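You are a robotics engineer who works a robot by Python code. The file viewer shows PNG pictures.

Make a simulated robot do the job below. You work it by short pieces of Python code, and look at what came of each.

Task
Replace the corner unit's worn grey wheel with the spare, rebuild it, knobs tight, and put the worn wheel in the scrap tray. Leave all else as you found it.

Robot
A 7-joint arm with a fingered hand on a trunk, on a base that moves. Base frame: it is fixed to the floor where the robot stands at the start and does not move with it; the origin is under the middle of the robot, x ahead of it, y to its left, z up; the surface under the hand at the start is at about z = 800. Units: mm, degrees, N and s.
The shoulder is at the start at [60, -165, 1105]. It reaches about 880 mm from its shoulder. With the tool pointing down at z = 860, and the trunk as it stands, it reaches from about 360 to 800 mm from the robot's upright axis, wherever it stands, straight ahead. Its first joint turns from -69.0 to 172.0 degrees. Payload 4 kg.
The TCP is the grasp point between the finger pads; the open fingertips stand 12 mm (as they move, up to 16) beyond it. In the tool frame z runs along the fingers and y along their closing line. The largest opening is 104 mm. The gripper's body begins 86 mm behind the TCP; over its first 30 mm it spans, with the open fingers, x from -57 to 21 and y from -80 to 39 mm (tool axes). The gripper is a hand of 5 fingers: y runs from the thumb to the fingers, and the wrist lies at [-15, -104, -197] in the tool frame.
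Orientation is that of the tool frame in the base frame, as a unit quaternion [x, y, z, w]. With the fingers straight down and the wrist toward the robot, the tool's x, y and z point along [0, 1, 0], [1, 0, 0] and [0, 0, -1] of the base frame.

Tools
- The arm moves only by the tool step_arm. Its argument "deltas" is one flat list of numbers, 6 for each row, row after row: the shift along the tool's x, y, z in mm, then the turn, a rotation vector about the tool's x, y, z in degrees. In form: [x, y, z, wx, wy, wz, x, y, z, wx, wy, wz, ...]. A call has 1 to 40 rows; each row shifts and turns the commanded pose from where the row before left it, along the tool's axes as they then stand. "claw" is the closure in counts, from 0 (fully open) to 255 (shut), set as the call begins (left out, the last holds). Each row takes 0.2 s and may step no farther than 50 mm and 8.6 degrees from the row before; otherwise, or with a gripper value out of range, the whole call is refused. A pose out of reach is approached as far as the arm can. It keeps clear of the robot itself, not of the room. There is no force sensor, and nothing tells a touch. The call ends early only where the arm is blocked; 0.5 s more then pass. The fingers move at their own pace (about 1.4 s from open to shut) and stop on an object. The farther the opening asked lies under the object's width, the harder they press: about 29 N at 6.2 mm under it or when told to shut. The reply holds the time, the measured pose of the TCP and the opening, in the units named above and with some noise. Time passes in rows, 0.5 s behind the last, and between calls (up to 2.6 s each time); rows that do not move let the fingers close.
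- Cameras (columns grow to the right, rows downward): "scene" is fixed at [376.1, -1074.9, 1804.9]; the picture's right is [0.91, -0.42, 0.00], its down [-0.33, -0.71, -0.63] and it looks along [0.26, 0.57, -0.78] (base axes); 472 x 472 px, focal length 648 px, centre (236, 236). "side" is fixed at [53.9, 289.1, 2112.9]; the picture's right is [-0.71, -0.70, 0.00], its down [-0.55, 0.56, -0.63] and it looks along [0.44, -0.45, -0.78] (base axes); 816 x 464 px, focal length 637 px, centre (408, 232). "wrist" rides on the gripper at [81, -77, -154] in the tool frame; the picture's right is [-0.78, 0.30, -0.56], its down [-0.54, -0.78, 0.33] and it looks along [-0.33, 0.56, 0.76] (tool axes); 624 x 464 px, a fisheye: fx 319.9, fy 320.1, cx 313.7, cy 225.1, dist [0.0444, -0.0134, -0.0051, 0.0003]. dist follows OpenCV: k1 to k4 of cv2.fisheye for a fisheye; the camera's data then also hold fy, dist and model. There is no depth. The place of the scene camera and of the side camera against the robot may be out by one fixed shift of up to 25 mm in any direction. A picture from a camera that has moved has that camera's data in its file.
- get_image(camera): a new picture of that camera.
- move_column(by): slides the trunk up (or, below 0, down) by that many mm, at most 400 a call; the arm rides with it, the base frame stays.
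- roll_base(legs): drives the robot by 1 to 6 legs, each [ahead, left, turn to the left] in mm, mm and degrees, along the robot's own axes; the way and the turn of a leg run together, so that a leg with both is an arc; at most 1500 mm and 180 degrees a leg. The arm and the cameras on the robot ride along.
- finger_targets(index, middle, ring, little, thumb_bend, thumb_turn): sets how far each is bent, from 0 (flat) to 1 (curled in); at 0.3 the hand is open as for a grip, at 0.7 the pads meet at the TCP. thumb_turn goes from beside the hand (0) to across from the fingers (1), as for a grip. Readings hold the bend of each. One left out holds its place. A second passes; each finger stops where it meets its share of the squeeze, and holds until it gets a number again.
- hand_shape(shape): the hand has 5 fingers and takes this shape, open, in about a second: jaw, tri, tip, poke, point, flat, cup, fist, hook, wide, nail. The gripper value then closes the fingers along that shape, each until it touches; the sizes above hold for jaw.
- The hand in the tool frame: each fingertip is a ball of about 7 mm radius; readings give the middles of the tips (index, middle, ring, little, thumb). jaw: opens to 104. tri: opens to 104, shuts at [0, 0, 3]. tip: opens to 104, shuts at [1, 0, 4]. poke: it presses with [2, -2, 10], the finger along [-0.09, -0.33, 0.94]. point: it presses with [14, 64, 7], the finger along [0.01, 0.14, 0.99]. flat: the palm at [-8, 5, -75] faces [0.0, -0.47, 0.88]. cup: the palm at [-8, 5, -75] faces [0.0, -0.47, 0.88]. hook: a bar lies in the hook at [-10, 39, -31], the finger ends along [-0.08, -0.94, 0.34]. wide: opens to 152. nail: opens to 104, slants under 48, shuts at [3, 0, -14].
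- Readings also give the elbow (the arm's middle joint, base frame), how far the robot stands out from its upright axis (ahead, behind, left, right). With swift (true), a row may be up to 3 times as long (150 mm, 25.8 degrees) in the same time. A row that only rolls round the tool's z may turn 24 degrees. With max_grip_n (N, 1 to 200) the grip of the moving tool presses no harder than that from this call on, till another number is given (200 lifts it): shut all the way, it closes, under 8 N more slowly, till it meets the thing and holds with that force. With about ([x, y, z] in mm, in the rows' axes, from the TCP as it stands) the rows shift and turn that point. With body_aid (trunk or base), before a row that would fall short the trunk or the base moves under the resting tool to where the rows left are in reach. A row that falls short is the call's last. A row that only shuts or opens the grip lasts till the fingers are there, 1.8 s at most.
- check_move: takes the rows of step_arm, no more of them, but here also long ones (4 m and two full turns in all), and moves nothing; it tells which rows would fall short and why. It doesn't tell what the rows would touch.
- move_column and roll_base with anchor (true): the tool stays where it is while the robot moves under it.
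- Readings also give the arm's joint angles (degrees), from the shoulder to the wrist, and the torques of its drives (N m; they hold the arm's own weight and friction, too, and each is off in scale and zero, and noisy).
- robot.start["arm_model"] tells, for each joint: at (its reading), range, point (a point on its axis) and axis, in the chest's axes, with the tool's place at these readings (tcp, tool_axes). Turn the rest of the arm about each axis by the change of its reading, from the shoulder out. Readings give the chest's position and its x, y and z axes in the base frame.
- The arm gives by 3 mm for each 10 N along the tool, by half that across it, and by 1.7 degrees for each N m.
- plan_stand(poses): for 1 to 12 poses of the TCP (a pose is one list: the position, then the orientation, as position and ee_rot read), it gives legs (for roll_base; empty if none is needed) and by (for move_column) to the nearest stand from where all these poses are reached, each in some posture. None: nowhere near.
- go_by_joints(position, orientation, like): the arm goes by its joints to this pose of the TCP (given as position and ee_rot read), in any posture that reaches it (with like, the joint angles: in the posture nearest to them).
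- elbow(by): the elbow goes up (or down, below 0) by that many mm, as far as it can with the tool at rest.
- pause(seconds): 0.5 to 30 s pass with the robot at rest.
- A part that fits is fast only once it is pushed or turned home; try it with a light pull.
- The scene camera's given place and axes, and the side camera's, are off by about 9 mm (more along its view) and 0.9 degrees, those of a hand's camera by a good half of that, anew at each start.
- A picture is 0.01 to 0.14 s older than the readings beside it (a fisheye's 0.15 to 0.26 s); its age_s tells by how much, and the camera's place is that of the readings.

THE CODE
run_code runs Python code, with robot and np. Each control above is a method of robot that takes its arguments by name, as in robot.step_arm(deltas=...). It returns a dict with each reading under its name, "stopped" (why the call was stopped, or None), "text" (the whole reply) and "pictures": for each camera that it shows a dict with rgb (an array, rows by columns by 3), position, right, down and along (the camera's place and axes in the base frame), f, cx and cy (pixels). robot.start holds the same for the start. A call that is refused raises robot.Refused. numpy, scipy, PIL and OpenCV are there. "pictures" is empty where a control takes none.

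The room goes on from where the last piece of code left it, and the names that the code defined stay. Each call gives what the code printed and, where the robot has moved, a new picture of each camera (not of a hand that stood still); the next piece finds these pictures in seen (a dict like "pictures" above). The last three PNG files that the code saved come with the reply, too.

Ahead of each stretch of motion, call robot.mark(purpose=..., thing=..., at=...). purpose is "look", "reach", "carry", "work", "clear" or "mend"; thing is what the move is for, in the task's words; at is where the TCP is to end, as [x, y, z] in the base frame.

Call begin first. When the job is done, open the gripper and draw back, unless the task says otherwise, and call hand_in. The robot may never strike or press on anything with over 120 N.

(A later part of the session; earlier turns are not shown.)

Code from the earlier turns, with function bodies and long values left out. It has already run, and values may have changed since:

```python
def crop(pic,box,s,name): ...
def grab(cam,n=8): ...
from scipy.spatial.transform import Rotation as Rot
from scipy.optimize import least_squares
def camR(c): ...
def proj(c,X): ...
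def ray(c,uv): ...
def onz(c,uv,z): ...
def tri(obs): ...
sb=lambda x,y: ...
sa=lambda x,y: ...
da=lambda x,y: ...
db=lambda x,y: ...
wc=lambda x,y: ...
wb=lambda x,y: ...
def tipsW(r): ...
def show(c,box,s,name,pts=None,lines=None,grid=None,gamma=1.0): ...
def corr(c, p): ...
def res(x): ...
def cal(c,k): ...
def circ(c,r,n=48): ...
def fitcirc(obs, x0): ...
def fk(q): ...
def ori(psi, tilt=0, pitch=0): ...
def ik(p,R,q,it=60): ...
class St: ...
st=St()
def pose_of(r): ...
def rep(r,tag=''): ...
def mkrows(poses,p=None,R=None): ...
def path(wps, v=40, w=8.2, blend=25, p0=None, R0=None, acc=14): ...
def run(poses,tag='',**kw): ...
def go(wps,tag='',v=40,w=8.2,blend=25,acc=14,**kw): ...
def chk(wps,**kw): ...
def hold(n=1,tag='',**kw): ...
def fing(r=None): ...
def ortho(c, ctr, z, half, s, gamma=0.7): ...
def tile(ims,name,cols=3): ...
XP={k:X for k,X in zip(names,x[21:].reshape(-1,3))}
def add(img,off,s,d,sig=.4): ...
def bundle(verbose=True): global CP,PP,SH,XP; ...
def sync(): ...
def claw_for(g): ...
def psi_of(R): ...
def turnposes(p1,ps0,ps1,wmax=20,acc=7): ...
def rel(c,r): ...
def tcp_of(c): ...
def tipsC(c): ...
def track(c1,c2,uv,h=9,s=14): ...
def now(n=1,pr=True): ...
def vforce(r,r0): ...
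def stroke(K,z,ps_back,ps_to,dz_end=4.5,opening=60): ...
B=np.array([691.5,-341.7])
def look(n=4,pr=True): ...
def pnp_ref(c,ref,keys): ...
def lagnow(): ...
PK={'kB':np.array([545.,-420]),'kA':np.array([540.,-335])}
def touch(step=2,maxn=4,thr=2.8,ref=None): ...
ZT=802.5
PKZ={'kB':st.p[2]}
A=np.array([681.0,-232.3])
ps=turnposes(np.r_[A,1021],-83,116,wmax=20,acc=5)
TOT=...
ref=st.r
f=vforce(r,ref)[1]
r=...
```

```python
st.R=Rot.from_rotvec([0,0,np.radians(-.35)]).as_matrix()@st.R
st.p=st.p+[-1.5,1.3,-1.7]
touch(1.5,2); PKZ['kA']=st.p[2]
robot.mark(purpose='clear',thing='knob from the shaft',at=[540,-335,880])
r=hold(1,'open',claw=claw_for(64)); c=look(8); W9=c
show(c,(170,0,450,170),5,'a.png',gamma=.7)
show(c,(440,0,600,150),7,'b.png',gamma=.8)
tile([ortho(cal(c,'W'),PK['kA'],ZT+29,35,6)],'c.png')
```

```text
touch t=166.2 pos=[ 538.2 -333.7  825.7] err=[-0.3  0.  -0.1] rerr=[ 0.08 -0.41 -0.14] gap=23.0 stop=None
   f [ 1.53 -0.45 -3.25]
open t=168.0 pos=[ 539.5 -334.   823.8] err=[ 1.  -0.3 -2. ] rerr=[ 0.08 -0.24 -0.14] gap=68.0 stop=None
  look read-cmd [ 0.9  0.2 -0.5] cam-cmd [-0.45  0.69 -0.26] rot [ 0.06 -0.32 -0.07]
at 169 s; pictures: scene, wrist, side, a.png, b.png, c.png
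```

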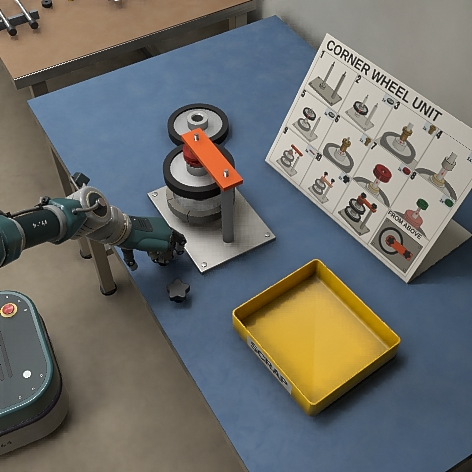

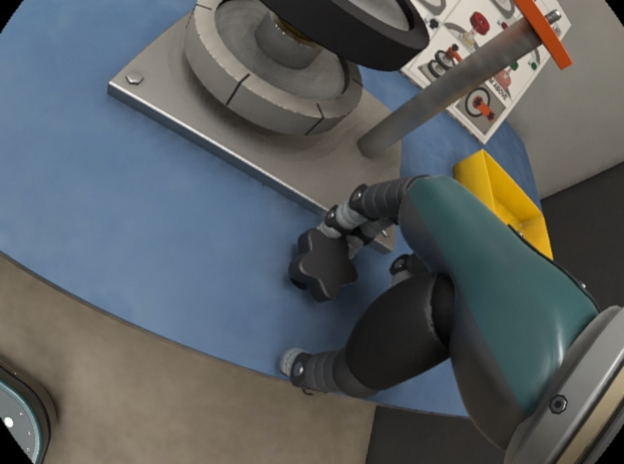

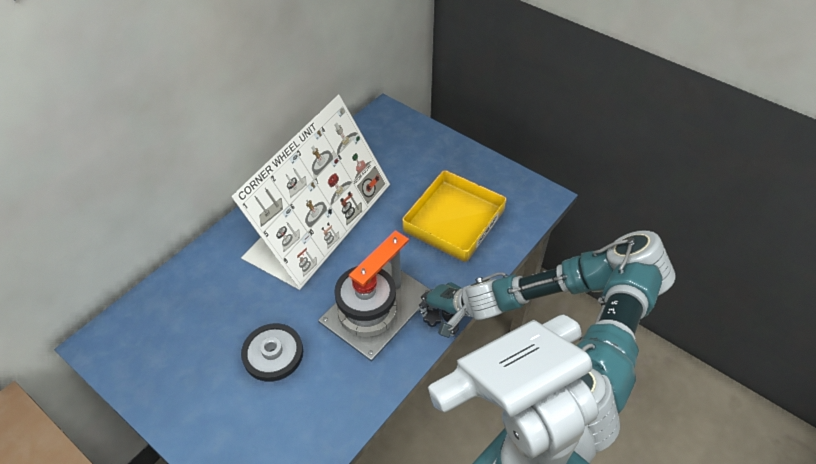

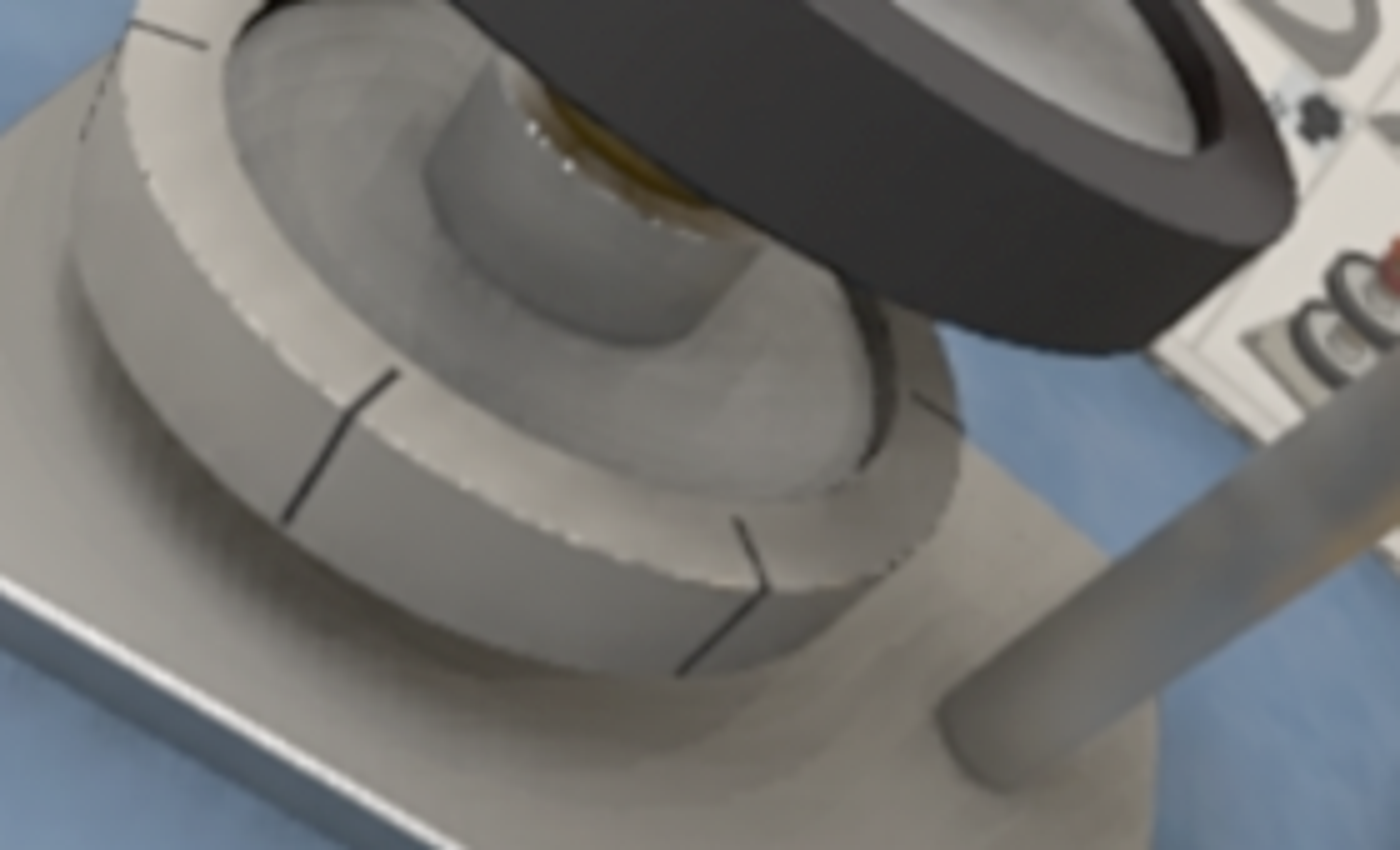

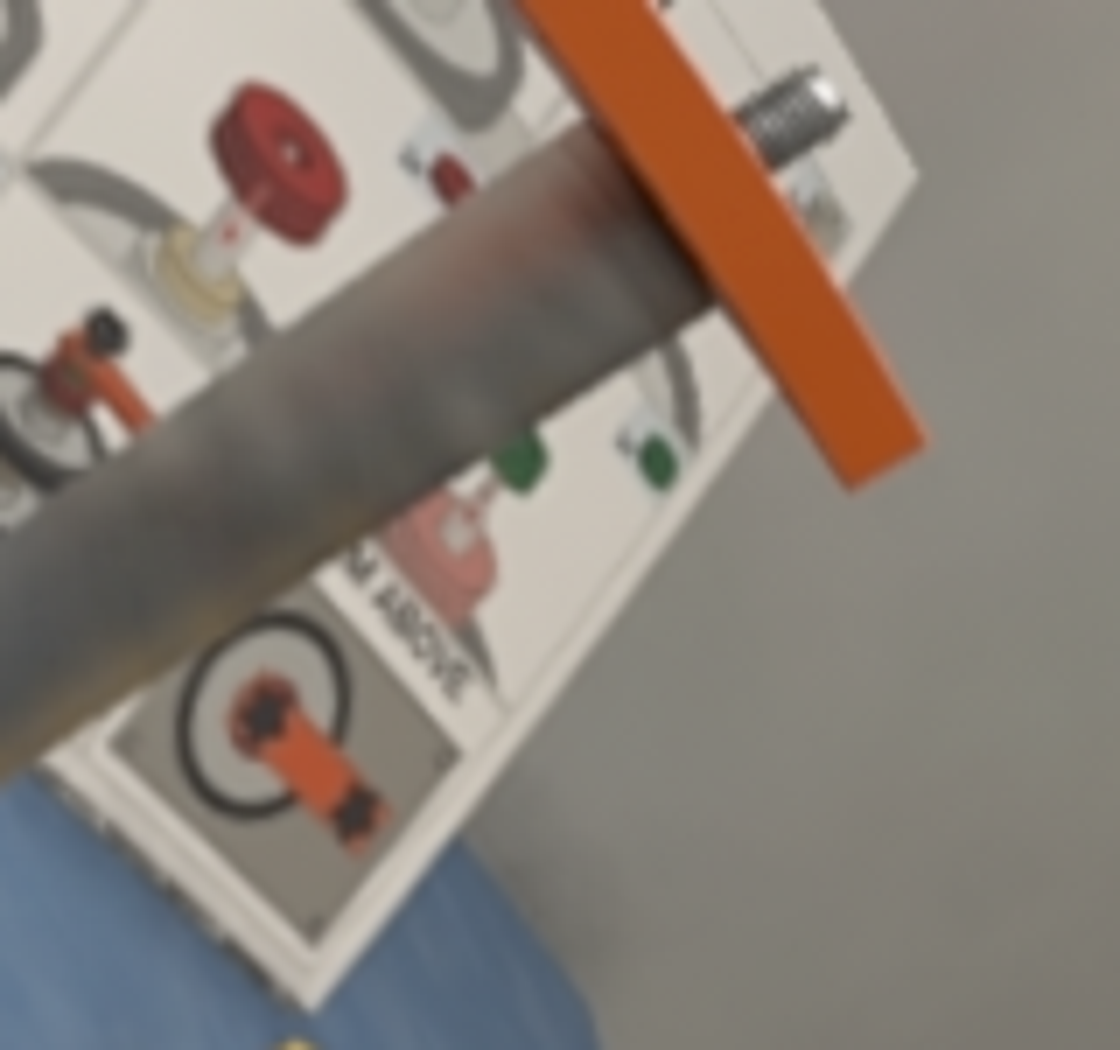

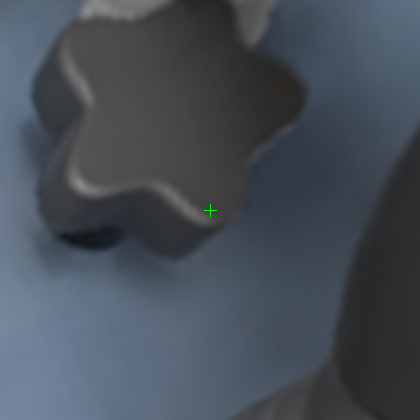

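```python
fing(); Sx=grab('scene',8); Dx=grab('side',8)
tile([show(cal(c,'W'),(270,190,390,310),6,'a.png',list(tipsC(c)),gamma=.5),show(cal(Sx,'S'),(125,220,205,300),9,'a.png',gamma=.5),show(cal(Dx,'D'),(400,280,470,350),10,'a.png',gamma=.5)],'a.png',2)
```

```text
bend [0.45, 0.46, 0.95, 0.96, 0.45, 1.0] tips [[9.2, 39.2, 3.9], [-8.8, 38.3, 4.1], [-24.9, -6.3, -55.3], [-37.5, -8.1, -62.6], [-0.1, -40.4, 3.6]] tq [7.54, 6.73, 5.29, 1.61, -0.24, 0.23, -0.08] q [63.4, 77.0, -102.4, 108.2, 25.7, -33.4, 71.2]
at 169 s; pictures: a.png
```

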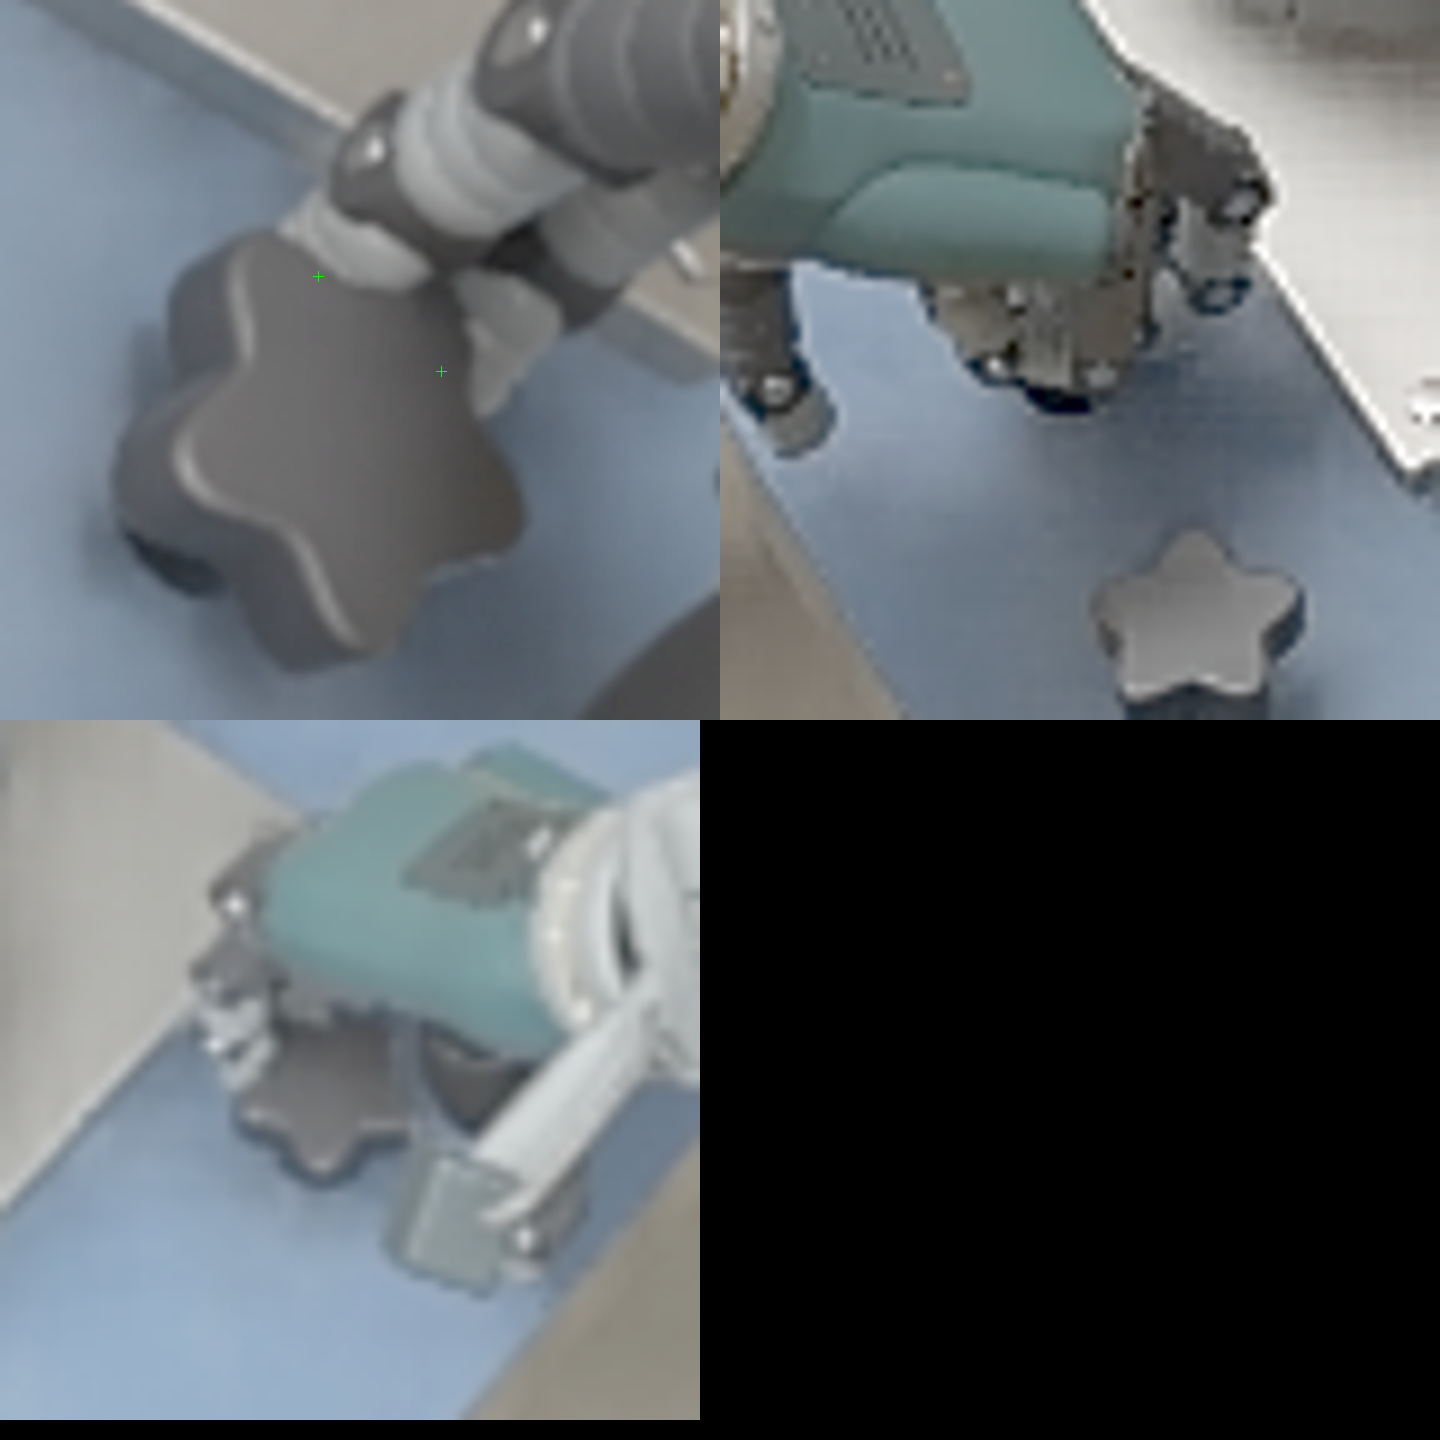

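```python
robot.mark(purpose='mend',thing='knob from the shaft',at=[540,-335,826])
r=robot.finger_targets(index=0.34); rep(r,'idx'); fing(); c=now(4)
Sx=grab('scene',6); Dx=grab('side',6)
tile([show(cal(c,'W'),(270,190,390,310),6,'a.png',list(tipsC(c)),gamma=.5),show(cal(Dx,'D'),(400,280,470,350),10,'a.png',gamma=.5)],'a.png',2)
```

```text
idx t=170.0 pos=[ 538.7 -333.4  823.7] err=[ 0.2  0.3 -2.1] rerr=[ 0.08 -0.08 -0.14] gap=73.6 stop=None
 bend [0.38, 0.46, 0.95, 0.96, 0.45, 1.0] tips [[8.0, 48.6, 5.7], [-8.3, 38.3, 3.2], [-24.9, -6.3, -55.3], [-37.5, -8.1, -62.6], [-0.1, -40.4, 3.6]] tq [9.59, 5.59, 6.93, 1.45, -0.23, 0.26, -0.16] q [63.3, 77.0, -102.5, 108.2, 25.9, -33.4, 71.1]
  true [ 537.77 -333.43  824.71] true-cmd [-0.73  0.27 -1.09] rot [ 0.1  -0.12 -0.17]
at 170 s; pictures: scene, wrist, side, a.png
```

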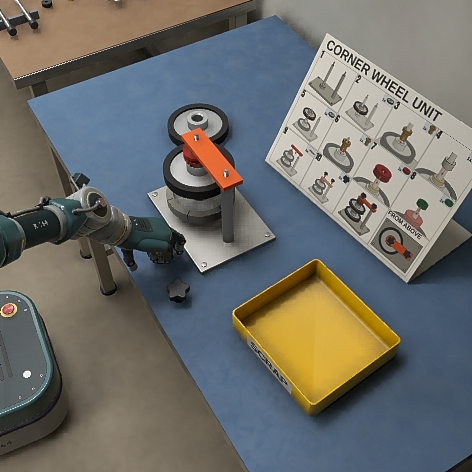

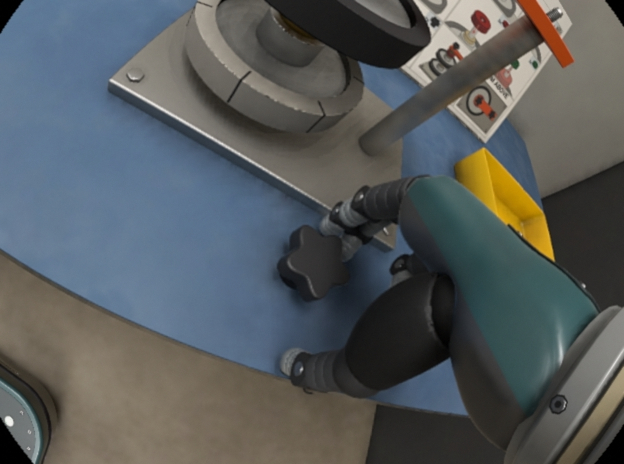

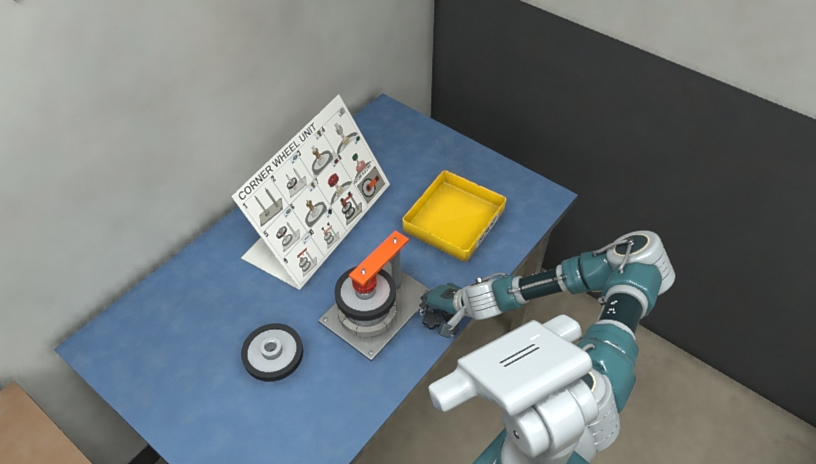

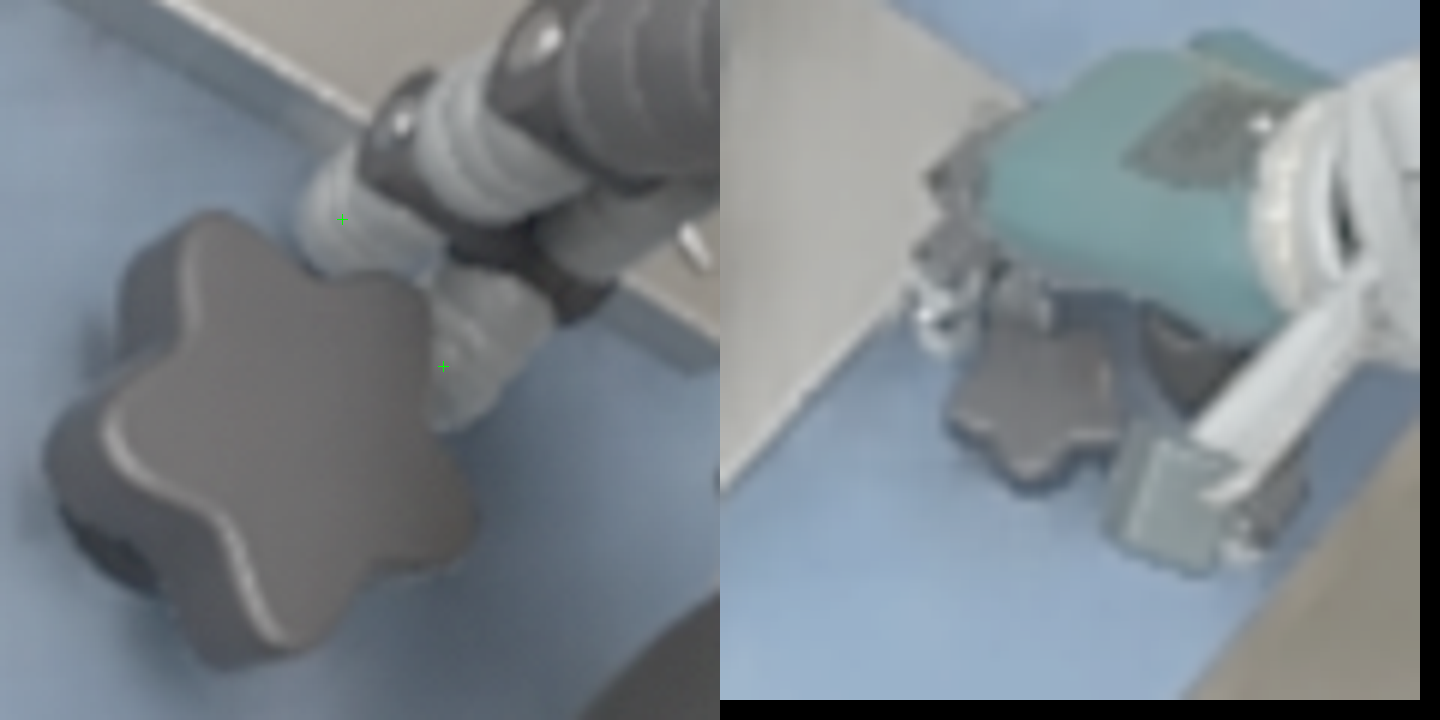

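```python
w9=cal(W9,'W')
def zfit(c,xy,uv):
    s=least_squares(lambda z:proj(c,np.r_[xy,z[0]])[0]-np.array(uv),[900]); return round(s.x[0],1),s.fun.round(1)
b7=lambda x,y:np.array([440+x/7,y/7]); a5=lambda x,y:np.array([170+x/5,y/5])
print('bar top/bottom',zfit(w9,XP['barNR'][:2],b7(926,442)),zfit(w9,XP['barNR'][:2],b7(851,491)),'stud top',zfit(w9,B,b7(829,90)))
def rfit(c,ctr,L,x0,fixr=None):
    def f(p): return [np.hypot(*(onz(c,uv,p[0])[:2]-ctr))-(fixr or p[1]) for uv in L]
    s=least_squares(f,x0); return s.x.round(1),np.round(np.std(s.fun),2)
for nm,L,x0 in [('worn top outer',[(125,70),(150,190),(230,300),(350,410),(470,490),(580,545),(765,590),(890,570),(962,440)],[850,70]),('worn bottom',[(78,260),(130,390),(285,522),(450,615),(678,677)],[830,70]),
 ('worn web',[(232,55),(300,8),(835,280),(868,370),(860,460)],[845,55]),('worn top inner',[(224,90),(260,210),(400,360),(560,455),(740,500)],[850,56]),('hub foot',[(424,175),(460,250),(540,315),(650,345),(695,325)],[845,23]),('hub top',[(498,60),(530,130),(570,170),(660,228),(755,245)],[865,23]),
 ('upper bottom',[(460,10),(600,130),(760,235),(930,318),(1120,352)],[900,70]),('upper top',[(810,10),(1000,150),(1150,232),(1250,246),(1295,190)],[925,70])]:
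    print(nm,rfit(w9,A,[a5(*p) for p in L],x0))
PSB=np.degrees(np.arctan2(*(A-B)[::-1]))-90; M=(A+B)/2; print(PSB,M)
robot.mark(purpose='reach',thing='orange bar',at=[*M,993])
wps=[(st.p+[3,-4,3],ori(0),8),(st.p+[3,-4,40],ori(0),25),(np.r_[560,-320,1050],ori(3)),(np.r_[M,1050],ori(PSB)),(np.r_[M,1010],ori(PSB),20),(np.r_[M,993.5],ori(PSB),10)]
r=run(path(wps[:2],blend=3),'up'); r=go(wps[2:],'toBar',blend=25,claw=claw_for(62),max_grip_n=18); c=look(6); W10=c
show(cal(c,'W'),(150,130,430,410),4,'a.png',[XP[k] for k in XP if k[:3]=='bar']+list(tipsC(c))+[np.r_[A,1002],np.r_[B,1002]],gamma=.7)
```

```text
bar top/bottom (np.float64(991.1), array([1. , 1.7])) (np.float64(981.9), array([0.8, 1.3])) stud top (np.float64(1003.2), array([1. , 1.5]))
worn top outer (array([850.8,  69.7]), np.float64(0.42))
worn bottom (array([833.5,  72.8]), np.float64(1.28))
worn web (array([845.5,  55.7]), np.float64(0.42))
worn top inner (array([850.8,  56.1]), np.float64(0.8))
hub foot (array([845.2,  23.2]), np.float64(0.66))
hub top (array([866.8,  23.6]), np.float64(0.45))
upper bottom (array([897.3,  67.3]), np.float64(0.43))
upper top (array([920.4,  69.7]), np.float64(1.02))
5.482344974291905 [ 686.25 -287.  ]
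up t=171.4 pos=[ 542.9 -338.4  865.7] err=[ 1.4 -0.7 -0.1] rerr=[ 0.08 -0.08  0.  ] gap=77.8 stop=None
toBar t=174.6 pos=[ 686.5 -289.   991.7] err=[ 0.25 -2.   -1.8 ] rerr=[ 0.08  0.08 -0.38] gap=62.1 stop=None
  look read-cmd [ 0.35 -1.9  -1.5 ] cam-cmd [ 0.47 -3.63  0.3 ] rot [-0.05  0.11 -0.36]
at 175 s; pictures: scene, wrist, side, a.png
```

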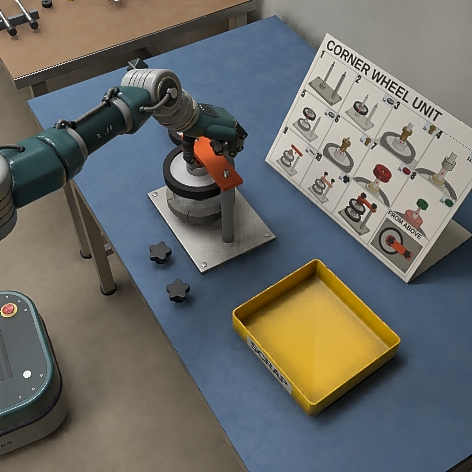

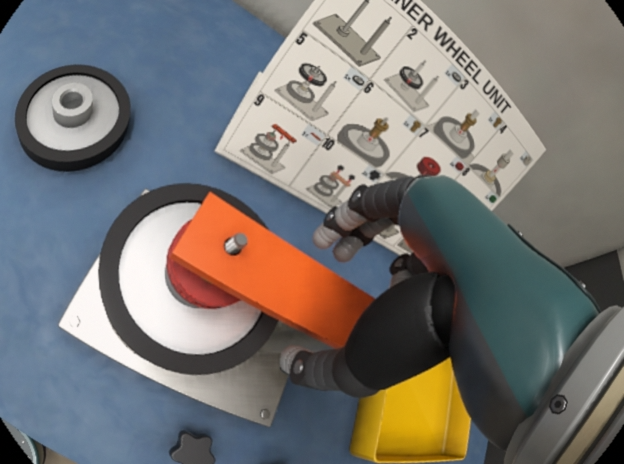

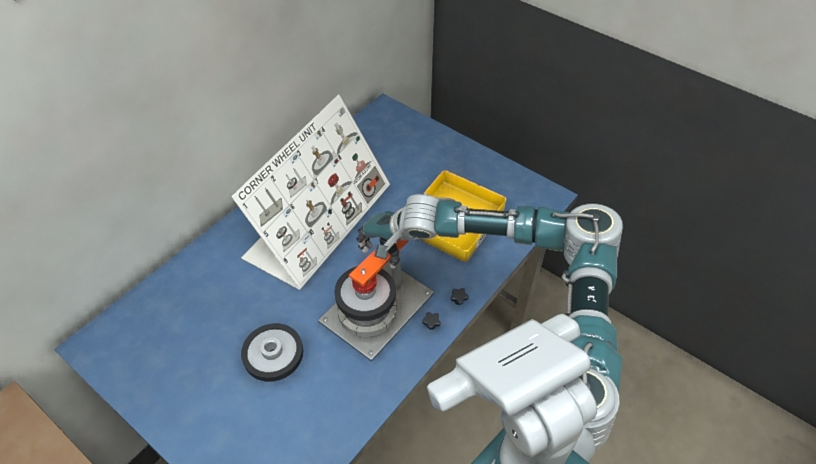

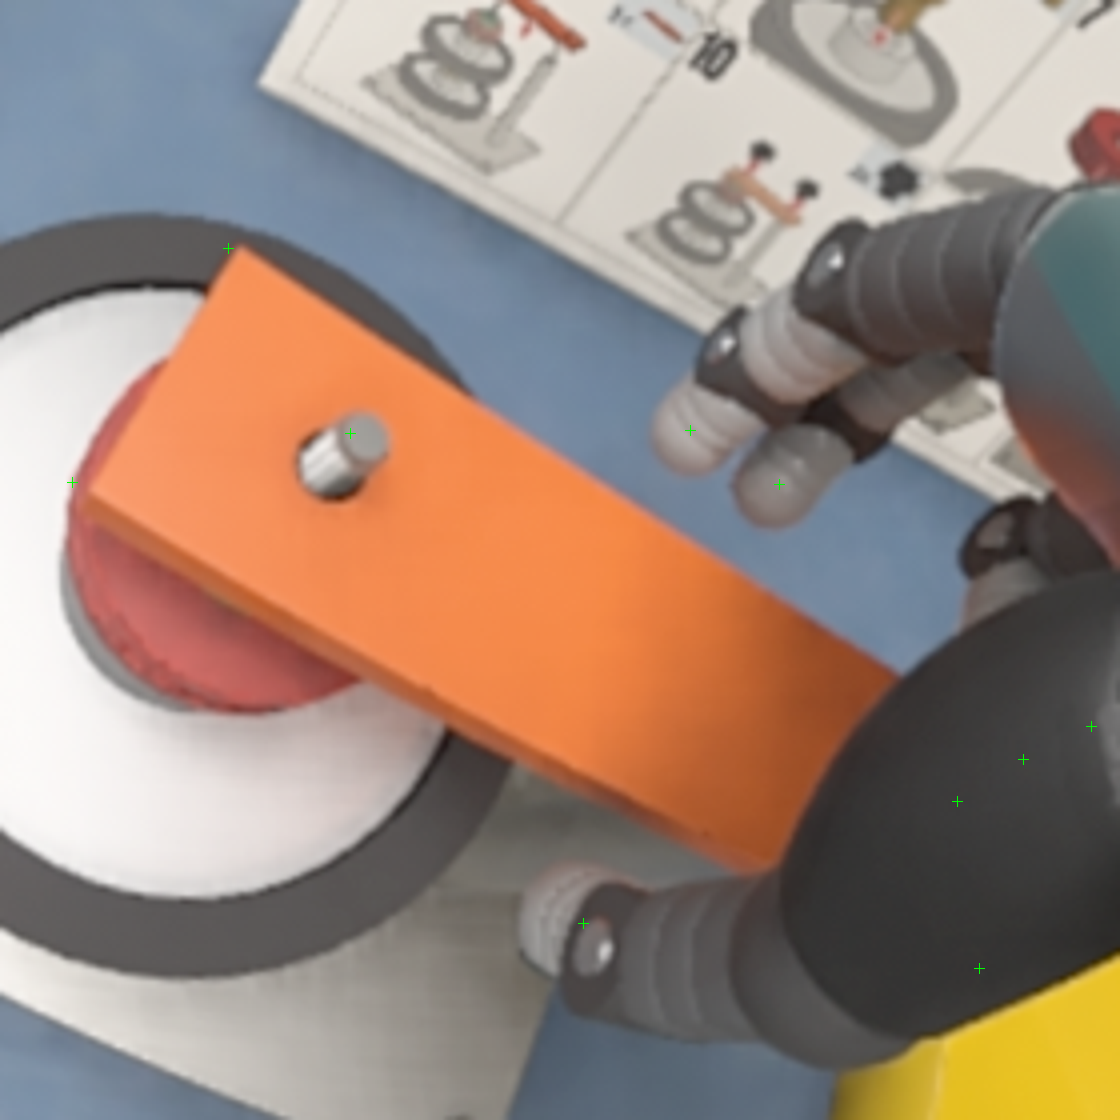

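```python
st.p=st.p+[.3,-1.8,-.6]; st.R=Rot.from_rotvec([0,0,np.radians(-.2)]).as_matrix()@st.R
r=run([(np.r_[M,993],ori(PSB))],'centre'); r=hold(1,'grip',claw=255); fing(); ref=r; Wbar0=now(4)
robot.mark(purpose='carry',thing='orange bar',at=[530,-195,814])
r=run([(np.r_[M,z],ori(PSB)) for z in(994.5,998,1003,1009,1015,1019,1021)],'lift'); fing(); print(vforce(r,ref)[1]); Wbar1=look(6)
tile([show(k,(150,160,400,380),3.5,'a.png',gamma=.7) for k in(Wbar0,Wbar1)],'a.png')
```

```text
centre t=175.6 pos=[ 686.9 -285.9  992.2] err=[ 0.65  1.1  -0.8 ] rerr=[0.15 0.17 0.11] gap=62.1 stop=None
grip t=177.5 pos=[ 687.2 -285.5  991.9] err=[ 0.95  1.5  -1.1 ] rerr=[0.15 0.17 0.11] gap=33.5 stop=None
 bend [0.58, 0.58, 0.99, 1.0, 0.56, 1.0] tips [[9.1, 23.5, 3.9], [-9.4, 22.5, 3.8], [-24.6, -7.3, -60.6], [-35.7, -7.7, -67.3], [1.9, -26.6, 3.2]] tq [14.27, 1.3, 7.37, 0.52, -0.28, 0.41, -0.19] q [84.1, 63.0, -92.6, 94.5, 66.3, -50.1, 34.9]
  true [ 686.69 -286.96  993.6 ] true-cmd [0.44 0.04 0.6 ] rot [0.08 0.21 0.21]
lift t=179.3 pos=[ 686.9 -285.8 1020.4] err=[ 0.65  1.2  -0.6 ] rerr=[0.15 0.17 0.11] gap=33.0 stop=None
 bend [0.58, 0.58, 1.0, 1.0, 0.56, 1.0] tips [[9.1, 23.5, 3.9], [-9.4, 22.5, 3.8], [-24.5, -5.3, -64.6], [-36.9, -5.6, -70.8], [0.1, -26.4, 3.3]] tq [15.75, -0.64, 8.76, -0.06, -0.28, 0.75, -0.12] q [90.4, 63.3, -95.2, 95.3, 70.0, -52.9, 33.8]
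[1.79 1.32 1.55]
  look read-cmd [ 0.75  1.3  -0.5 ] cam-cmd [1.18 1.81 0.53] rot [0.1  0.16 0.15]
at 180 s; pictures: scene, wrist, side, a.png
```

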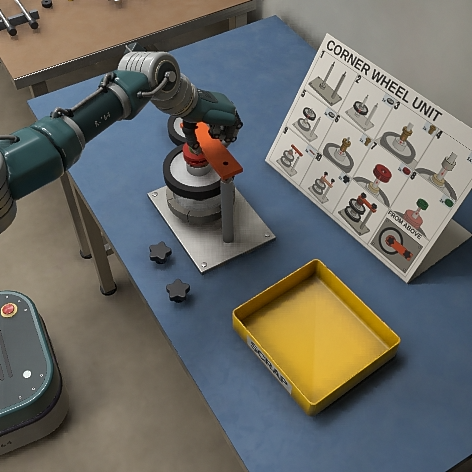

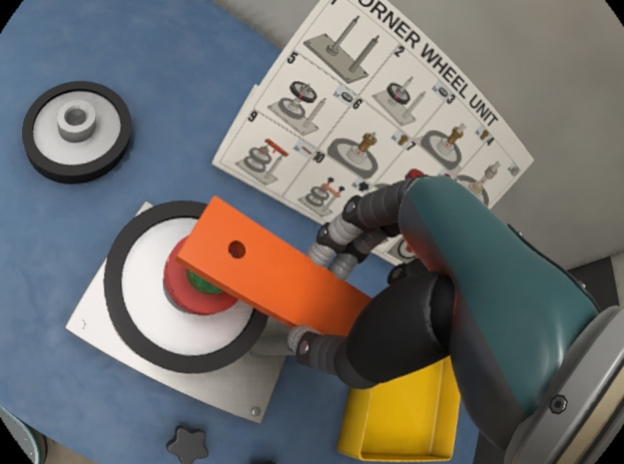

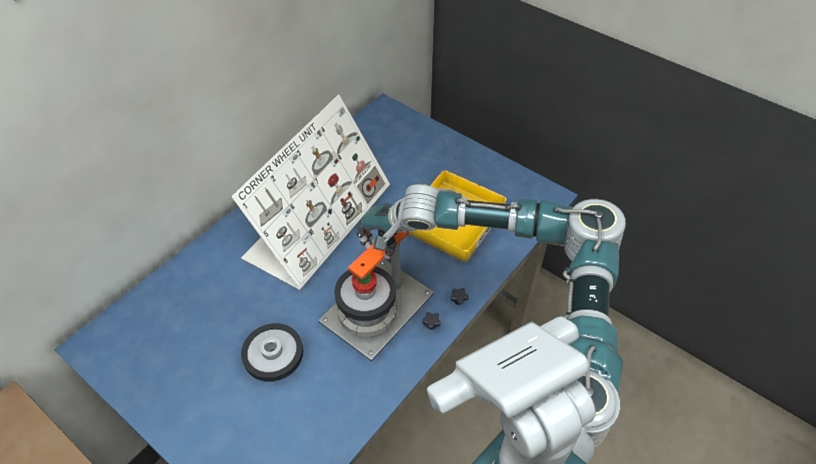

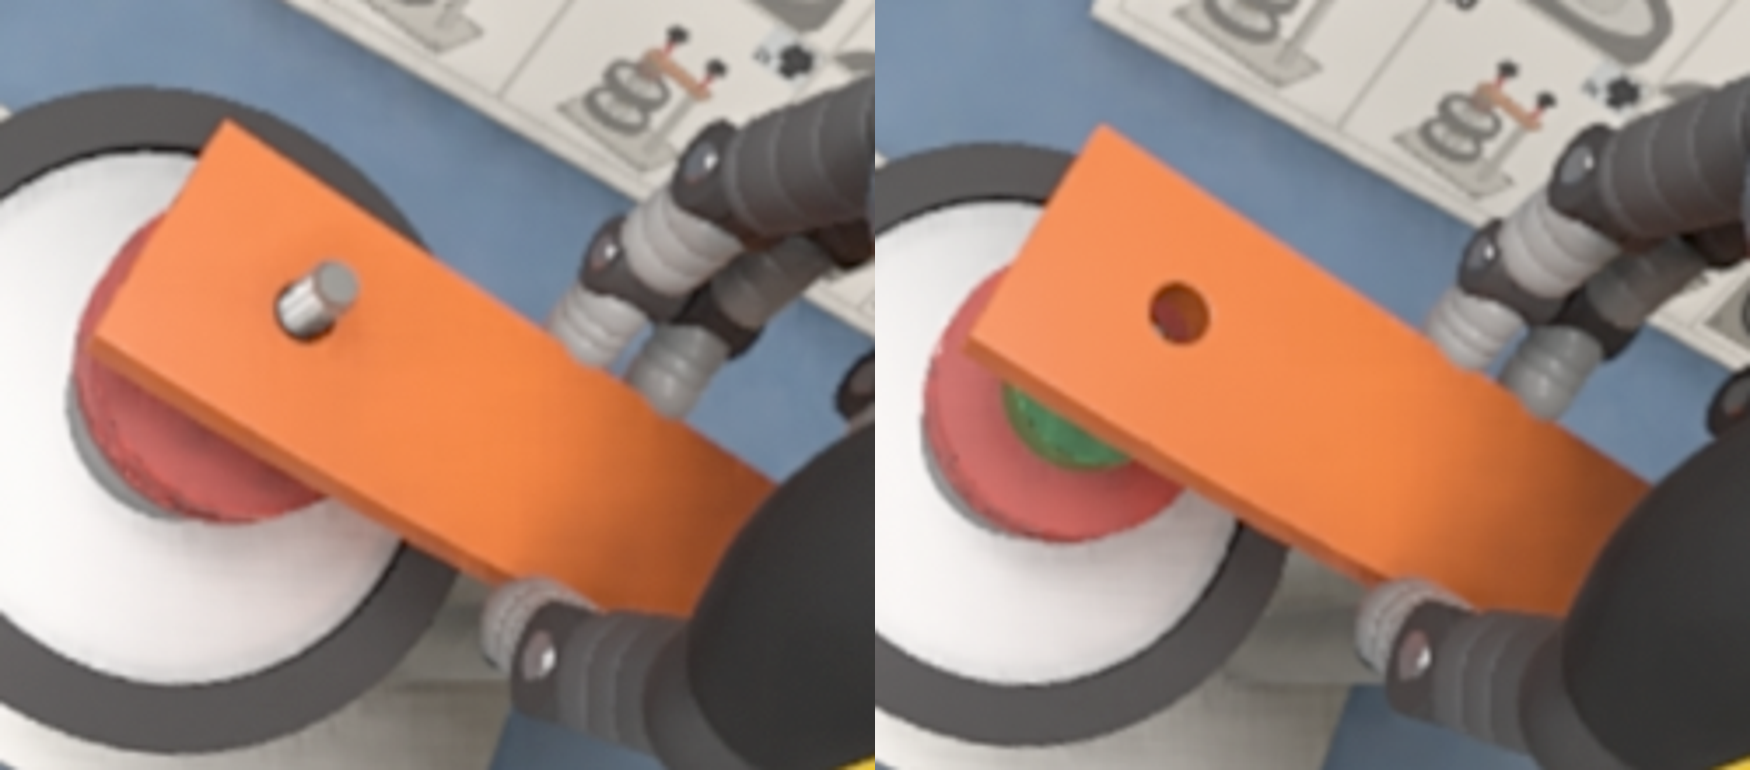

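```python
st.p=st.p+[.6,1,0]
PK['bar']=np.array([528.,-180])
wps=[(np.r_[M,1040],ori(PSB)),(np.r_[PK['bar']+[8,-5],1030],ori(PSB)),(np.r_[PK['bar'],840],ori(PSB)),(np.r_[PK['bar'],815],ori(PSB),12)]
r=go(wps,'carry',blend=22); fing(); c=now(2)
touch(1.5,3); fing(); c=now(3)
show(c,(150,160,400,380),3.5,'a.png',gamma=.7)
```

```text
carry t=183.1 pos=[ 527.4 -180.5  813.6] err=[-0.6 -0.5 -1.4] rerr=[0.15 0.17 0.11] gap=32.7 stop=None
 bend [0.58, 0.58, 1.0, 1.0, 0.56, 1.0] tips [[9.1, 23.5, 3.9], [-9.4, 22.5, 3.8], [-24.5, -5.3, -64.6], [-36.9, -5.6, -70.8], [0.1, -26.4, 3.3]] tq [11.99, 4.97, 6.29, 3.61, -0.69, 0.25, -0.14] q [62.4, 60.6, -104.8, 116.2, 15.6, -50.9, 83.6]
  true [ 526.68 -180.58  814.5 ] true-cmd [-1.32 -0.58 -0.5 ] rot [0.12 0.23 0.17]
touch t=183.5 pos=[ 527.7 -180.6  812.5] err=[-0.3 -0.6 -1. ] rerr=[0.15 0.17 0.11] gap=32.7 stop=None
   f [ 1.21  0.48 -2.06]
touch t=183.9 pos=[ 527.9 -180.6  812.2] err=[-0.1 -0.6  0.2] rerr=[0.15 0.17 0.11] gap=32.7 stop=None
   f [ 2.55  0.93 -5.27]
 bend [0.58, 0.58, 1.0, 1.0, 0.56, 1.0] tips [[9.1, 23.5, 3.9], [-9.4, 22.5, 3.8], [-24.5, -5.3, -64.6], [-36.9, -5.6, -70.8], [0.1, -26.4, 3.3]] tq [11.01, 3.83, 6.15, 2.48, -0.46, 0.14, -0.19] q [62.2, 60.4, -104.7, 115.8, 15.4, -50.7, 83.7]
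  true [ 525.95 -180.56  812.94] true-cmd [-2.05 -0.56  0.94] rot [0.15 0.12 0.14]
at 184 s; pictures: scene, wrist, side, a.png
```

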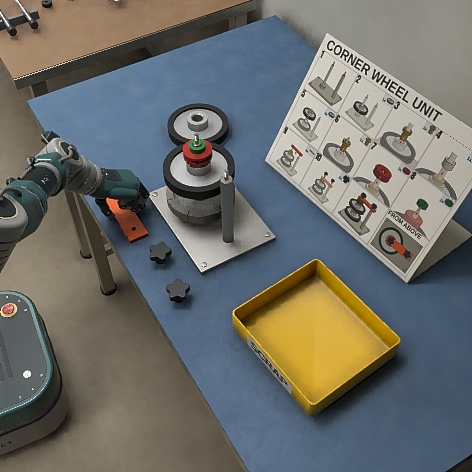

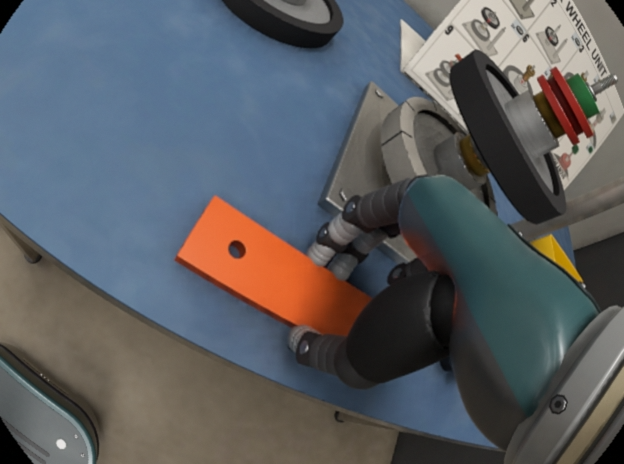

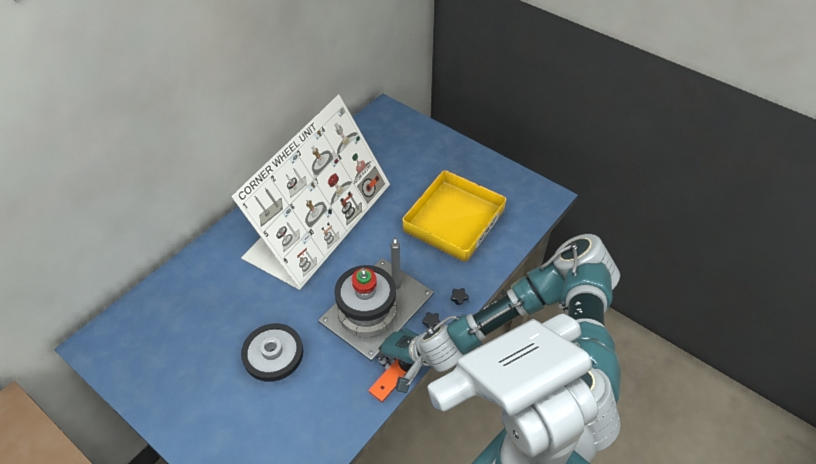

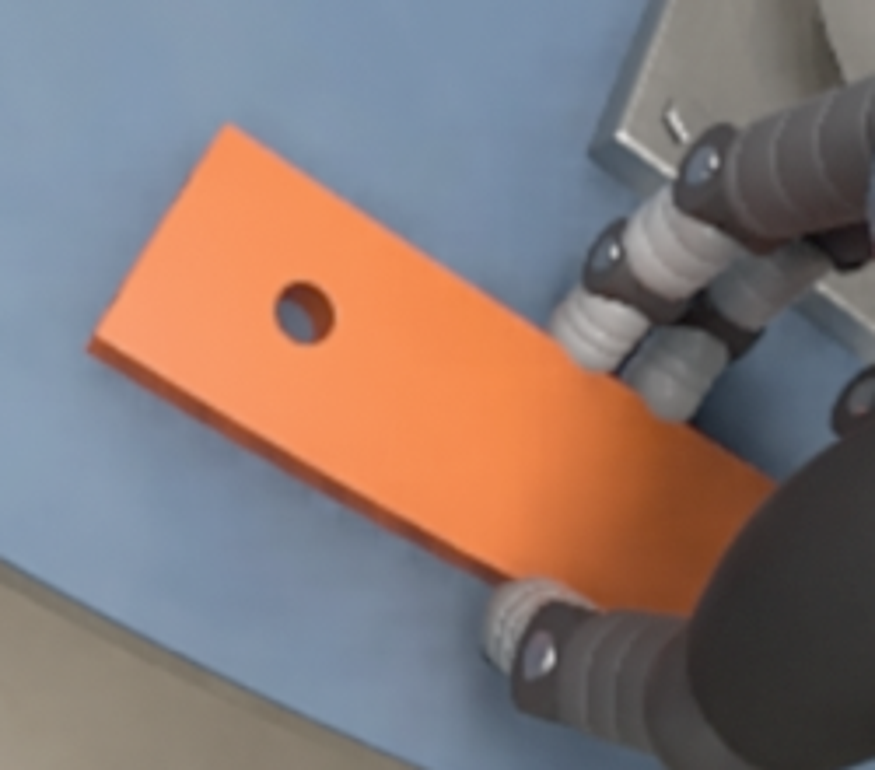

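```python
PKZ['bar']=st.p[2]+1; ZT=802
robot.mark(purpose='clear',thing='orange bar',at=[528,-180,860])
r=run([(st.p+[0,0,1],st.R)]*3,'open',claw=claw_for(56)); c=look(10); W11=c; fing()
show(c,(495,45,624,175),10,'a.png',gamma=.7)
show(c,(370,85,510,200),9,'b.png',gamma=.6)
show(c,(150,160,400,380),3.5,'c.png',gamma=.7)
```

```text
open t=185.7 pos=[ 528.1 -180.8  812.7] err=[ 0.1 -0.8 -0.3] rerr=[0.15 0.17 0.11] gap=56.3 stop=None
  look read-cmd [ 0.  -0.9 -0.4] cam-cmd [-1.91 -0.84  0.44] rot [0.12 0.14 0.14]
 bend [0.48, 0.48, 0.95, 0.97, 0.48, 1.0] tips [[9.3, 35.1, 4.1], [-9.1, 35.1, 3.9], [-24.8, -6.3, -56.3], [-35.5, -7.2, -61.7], [-0.1, -36.3, 3.1]] tq [10.85, 4.47, 6.06, 3.06, -0.54, 0.15, -0.11] q [62.3, 60.5, -104.7, 115.9, 15.6, -50.8, 83.6]
at 186 s; pictures: scene, wrist, side, a.png, b.png, c.png
```

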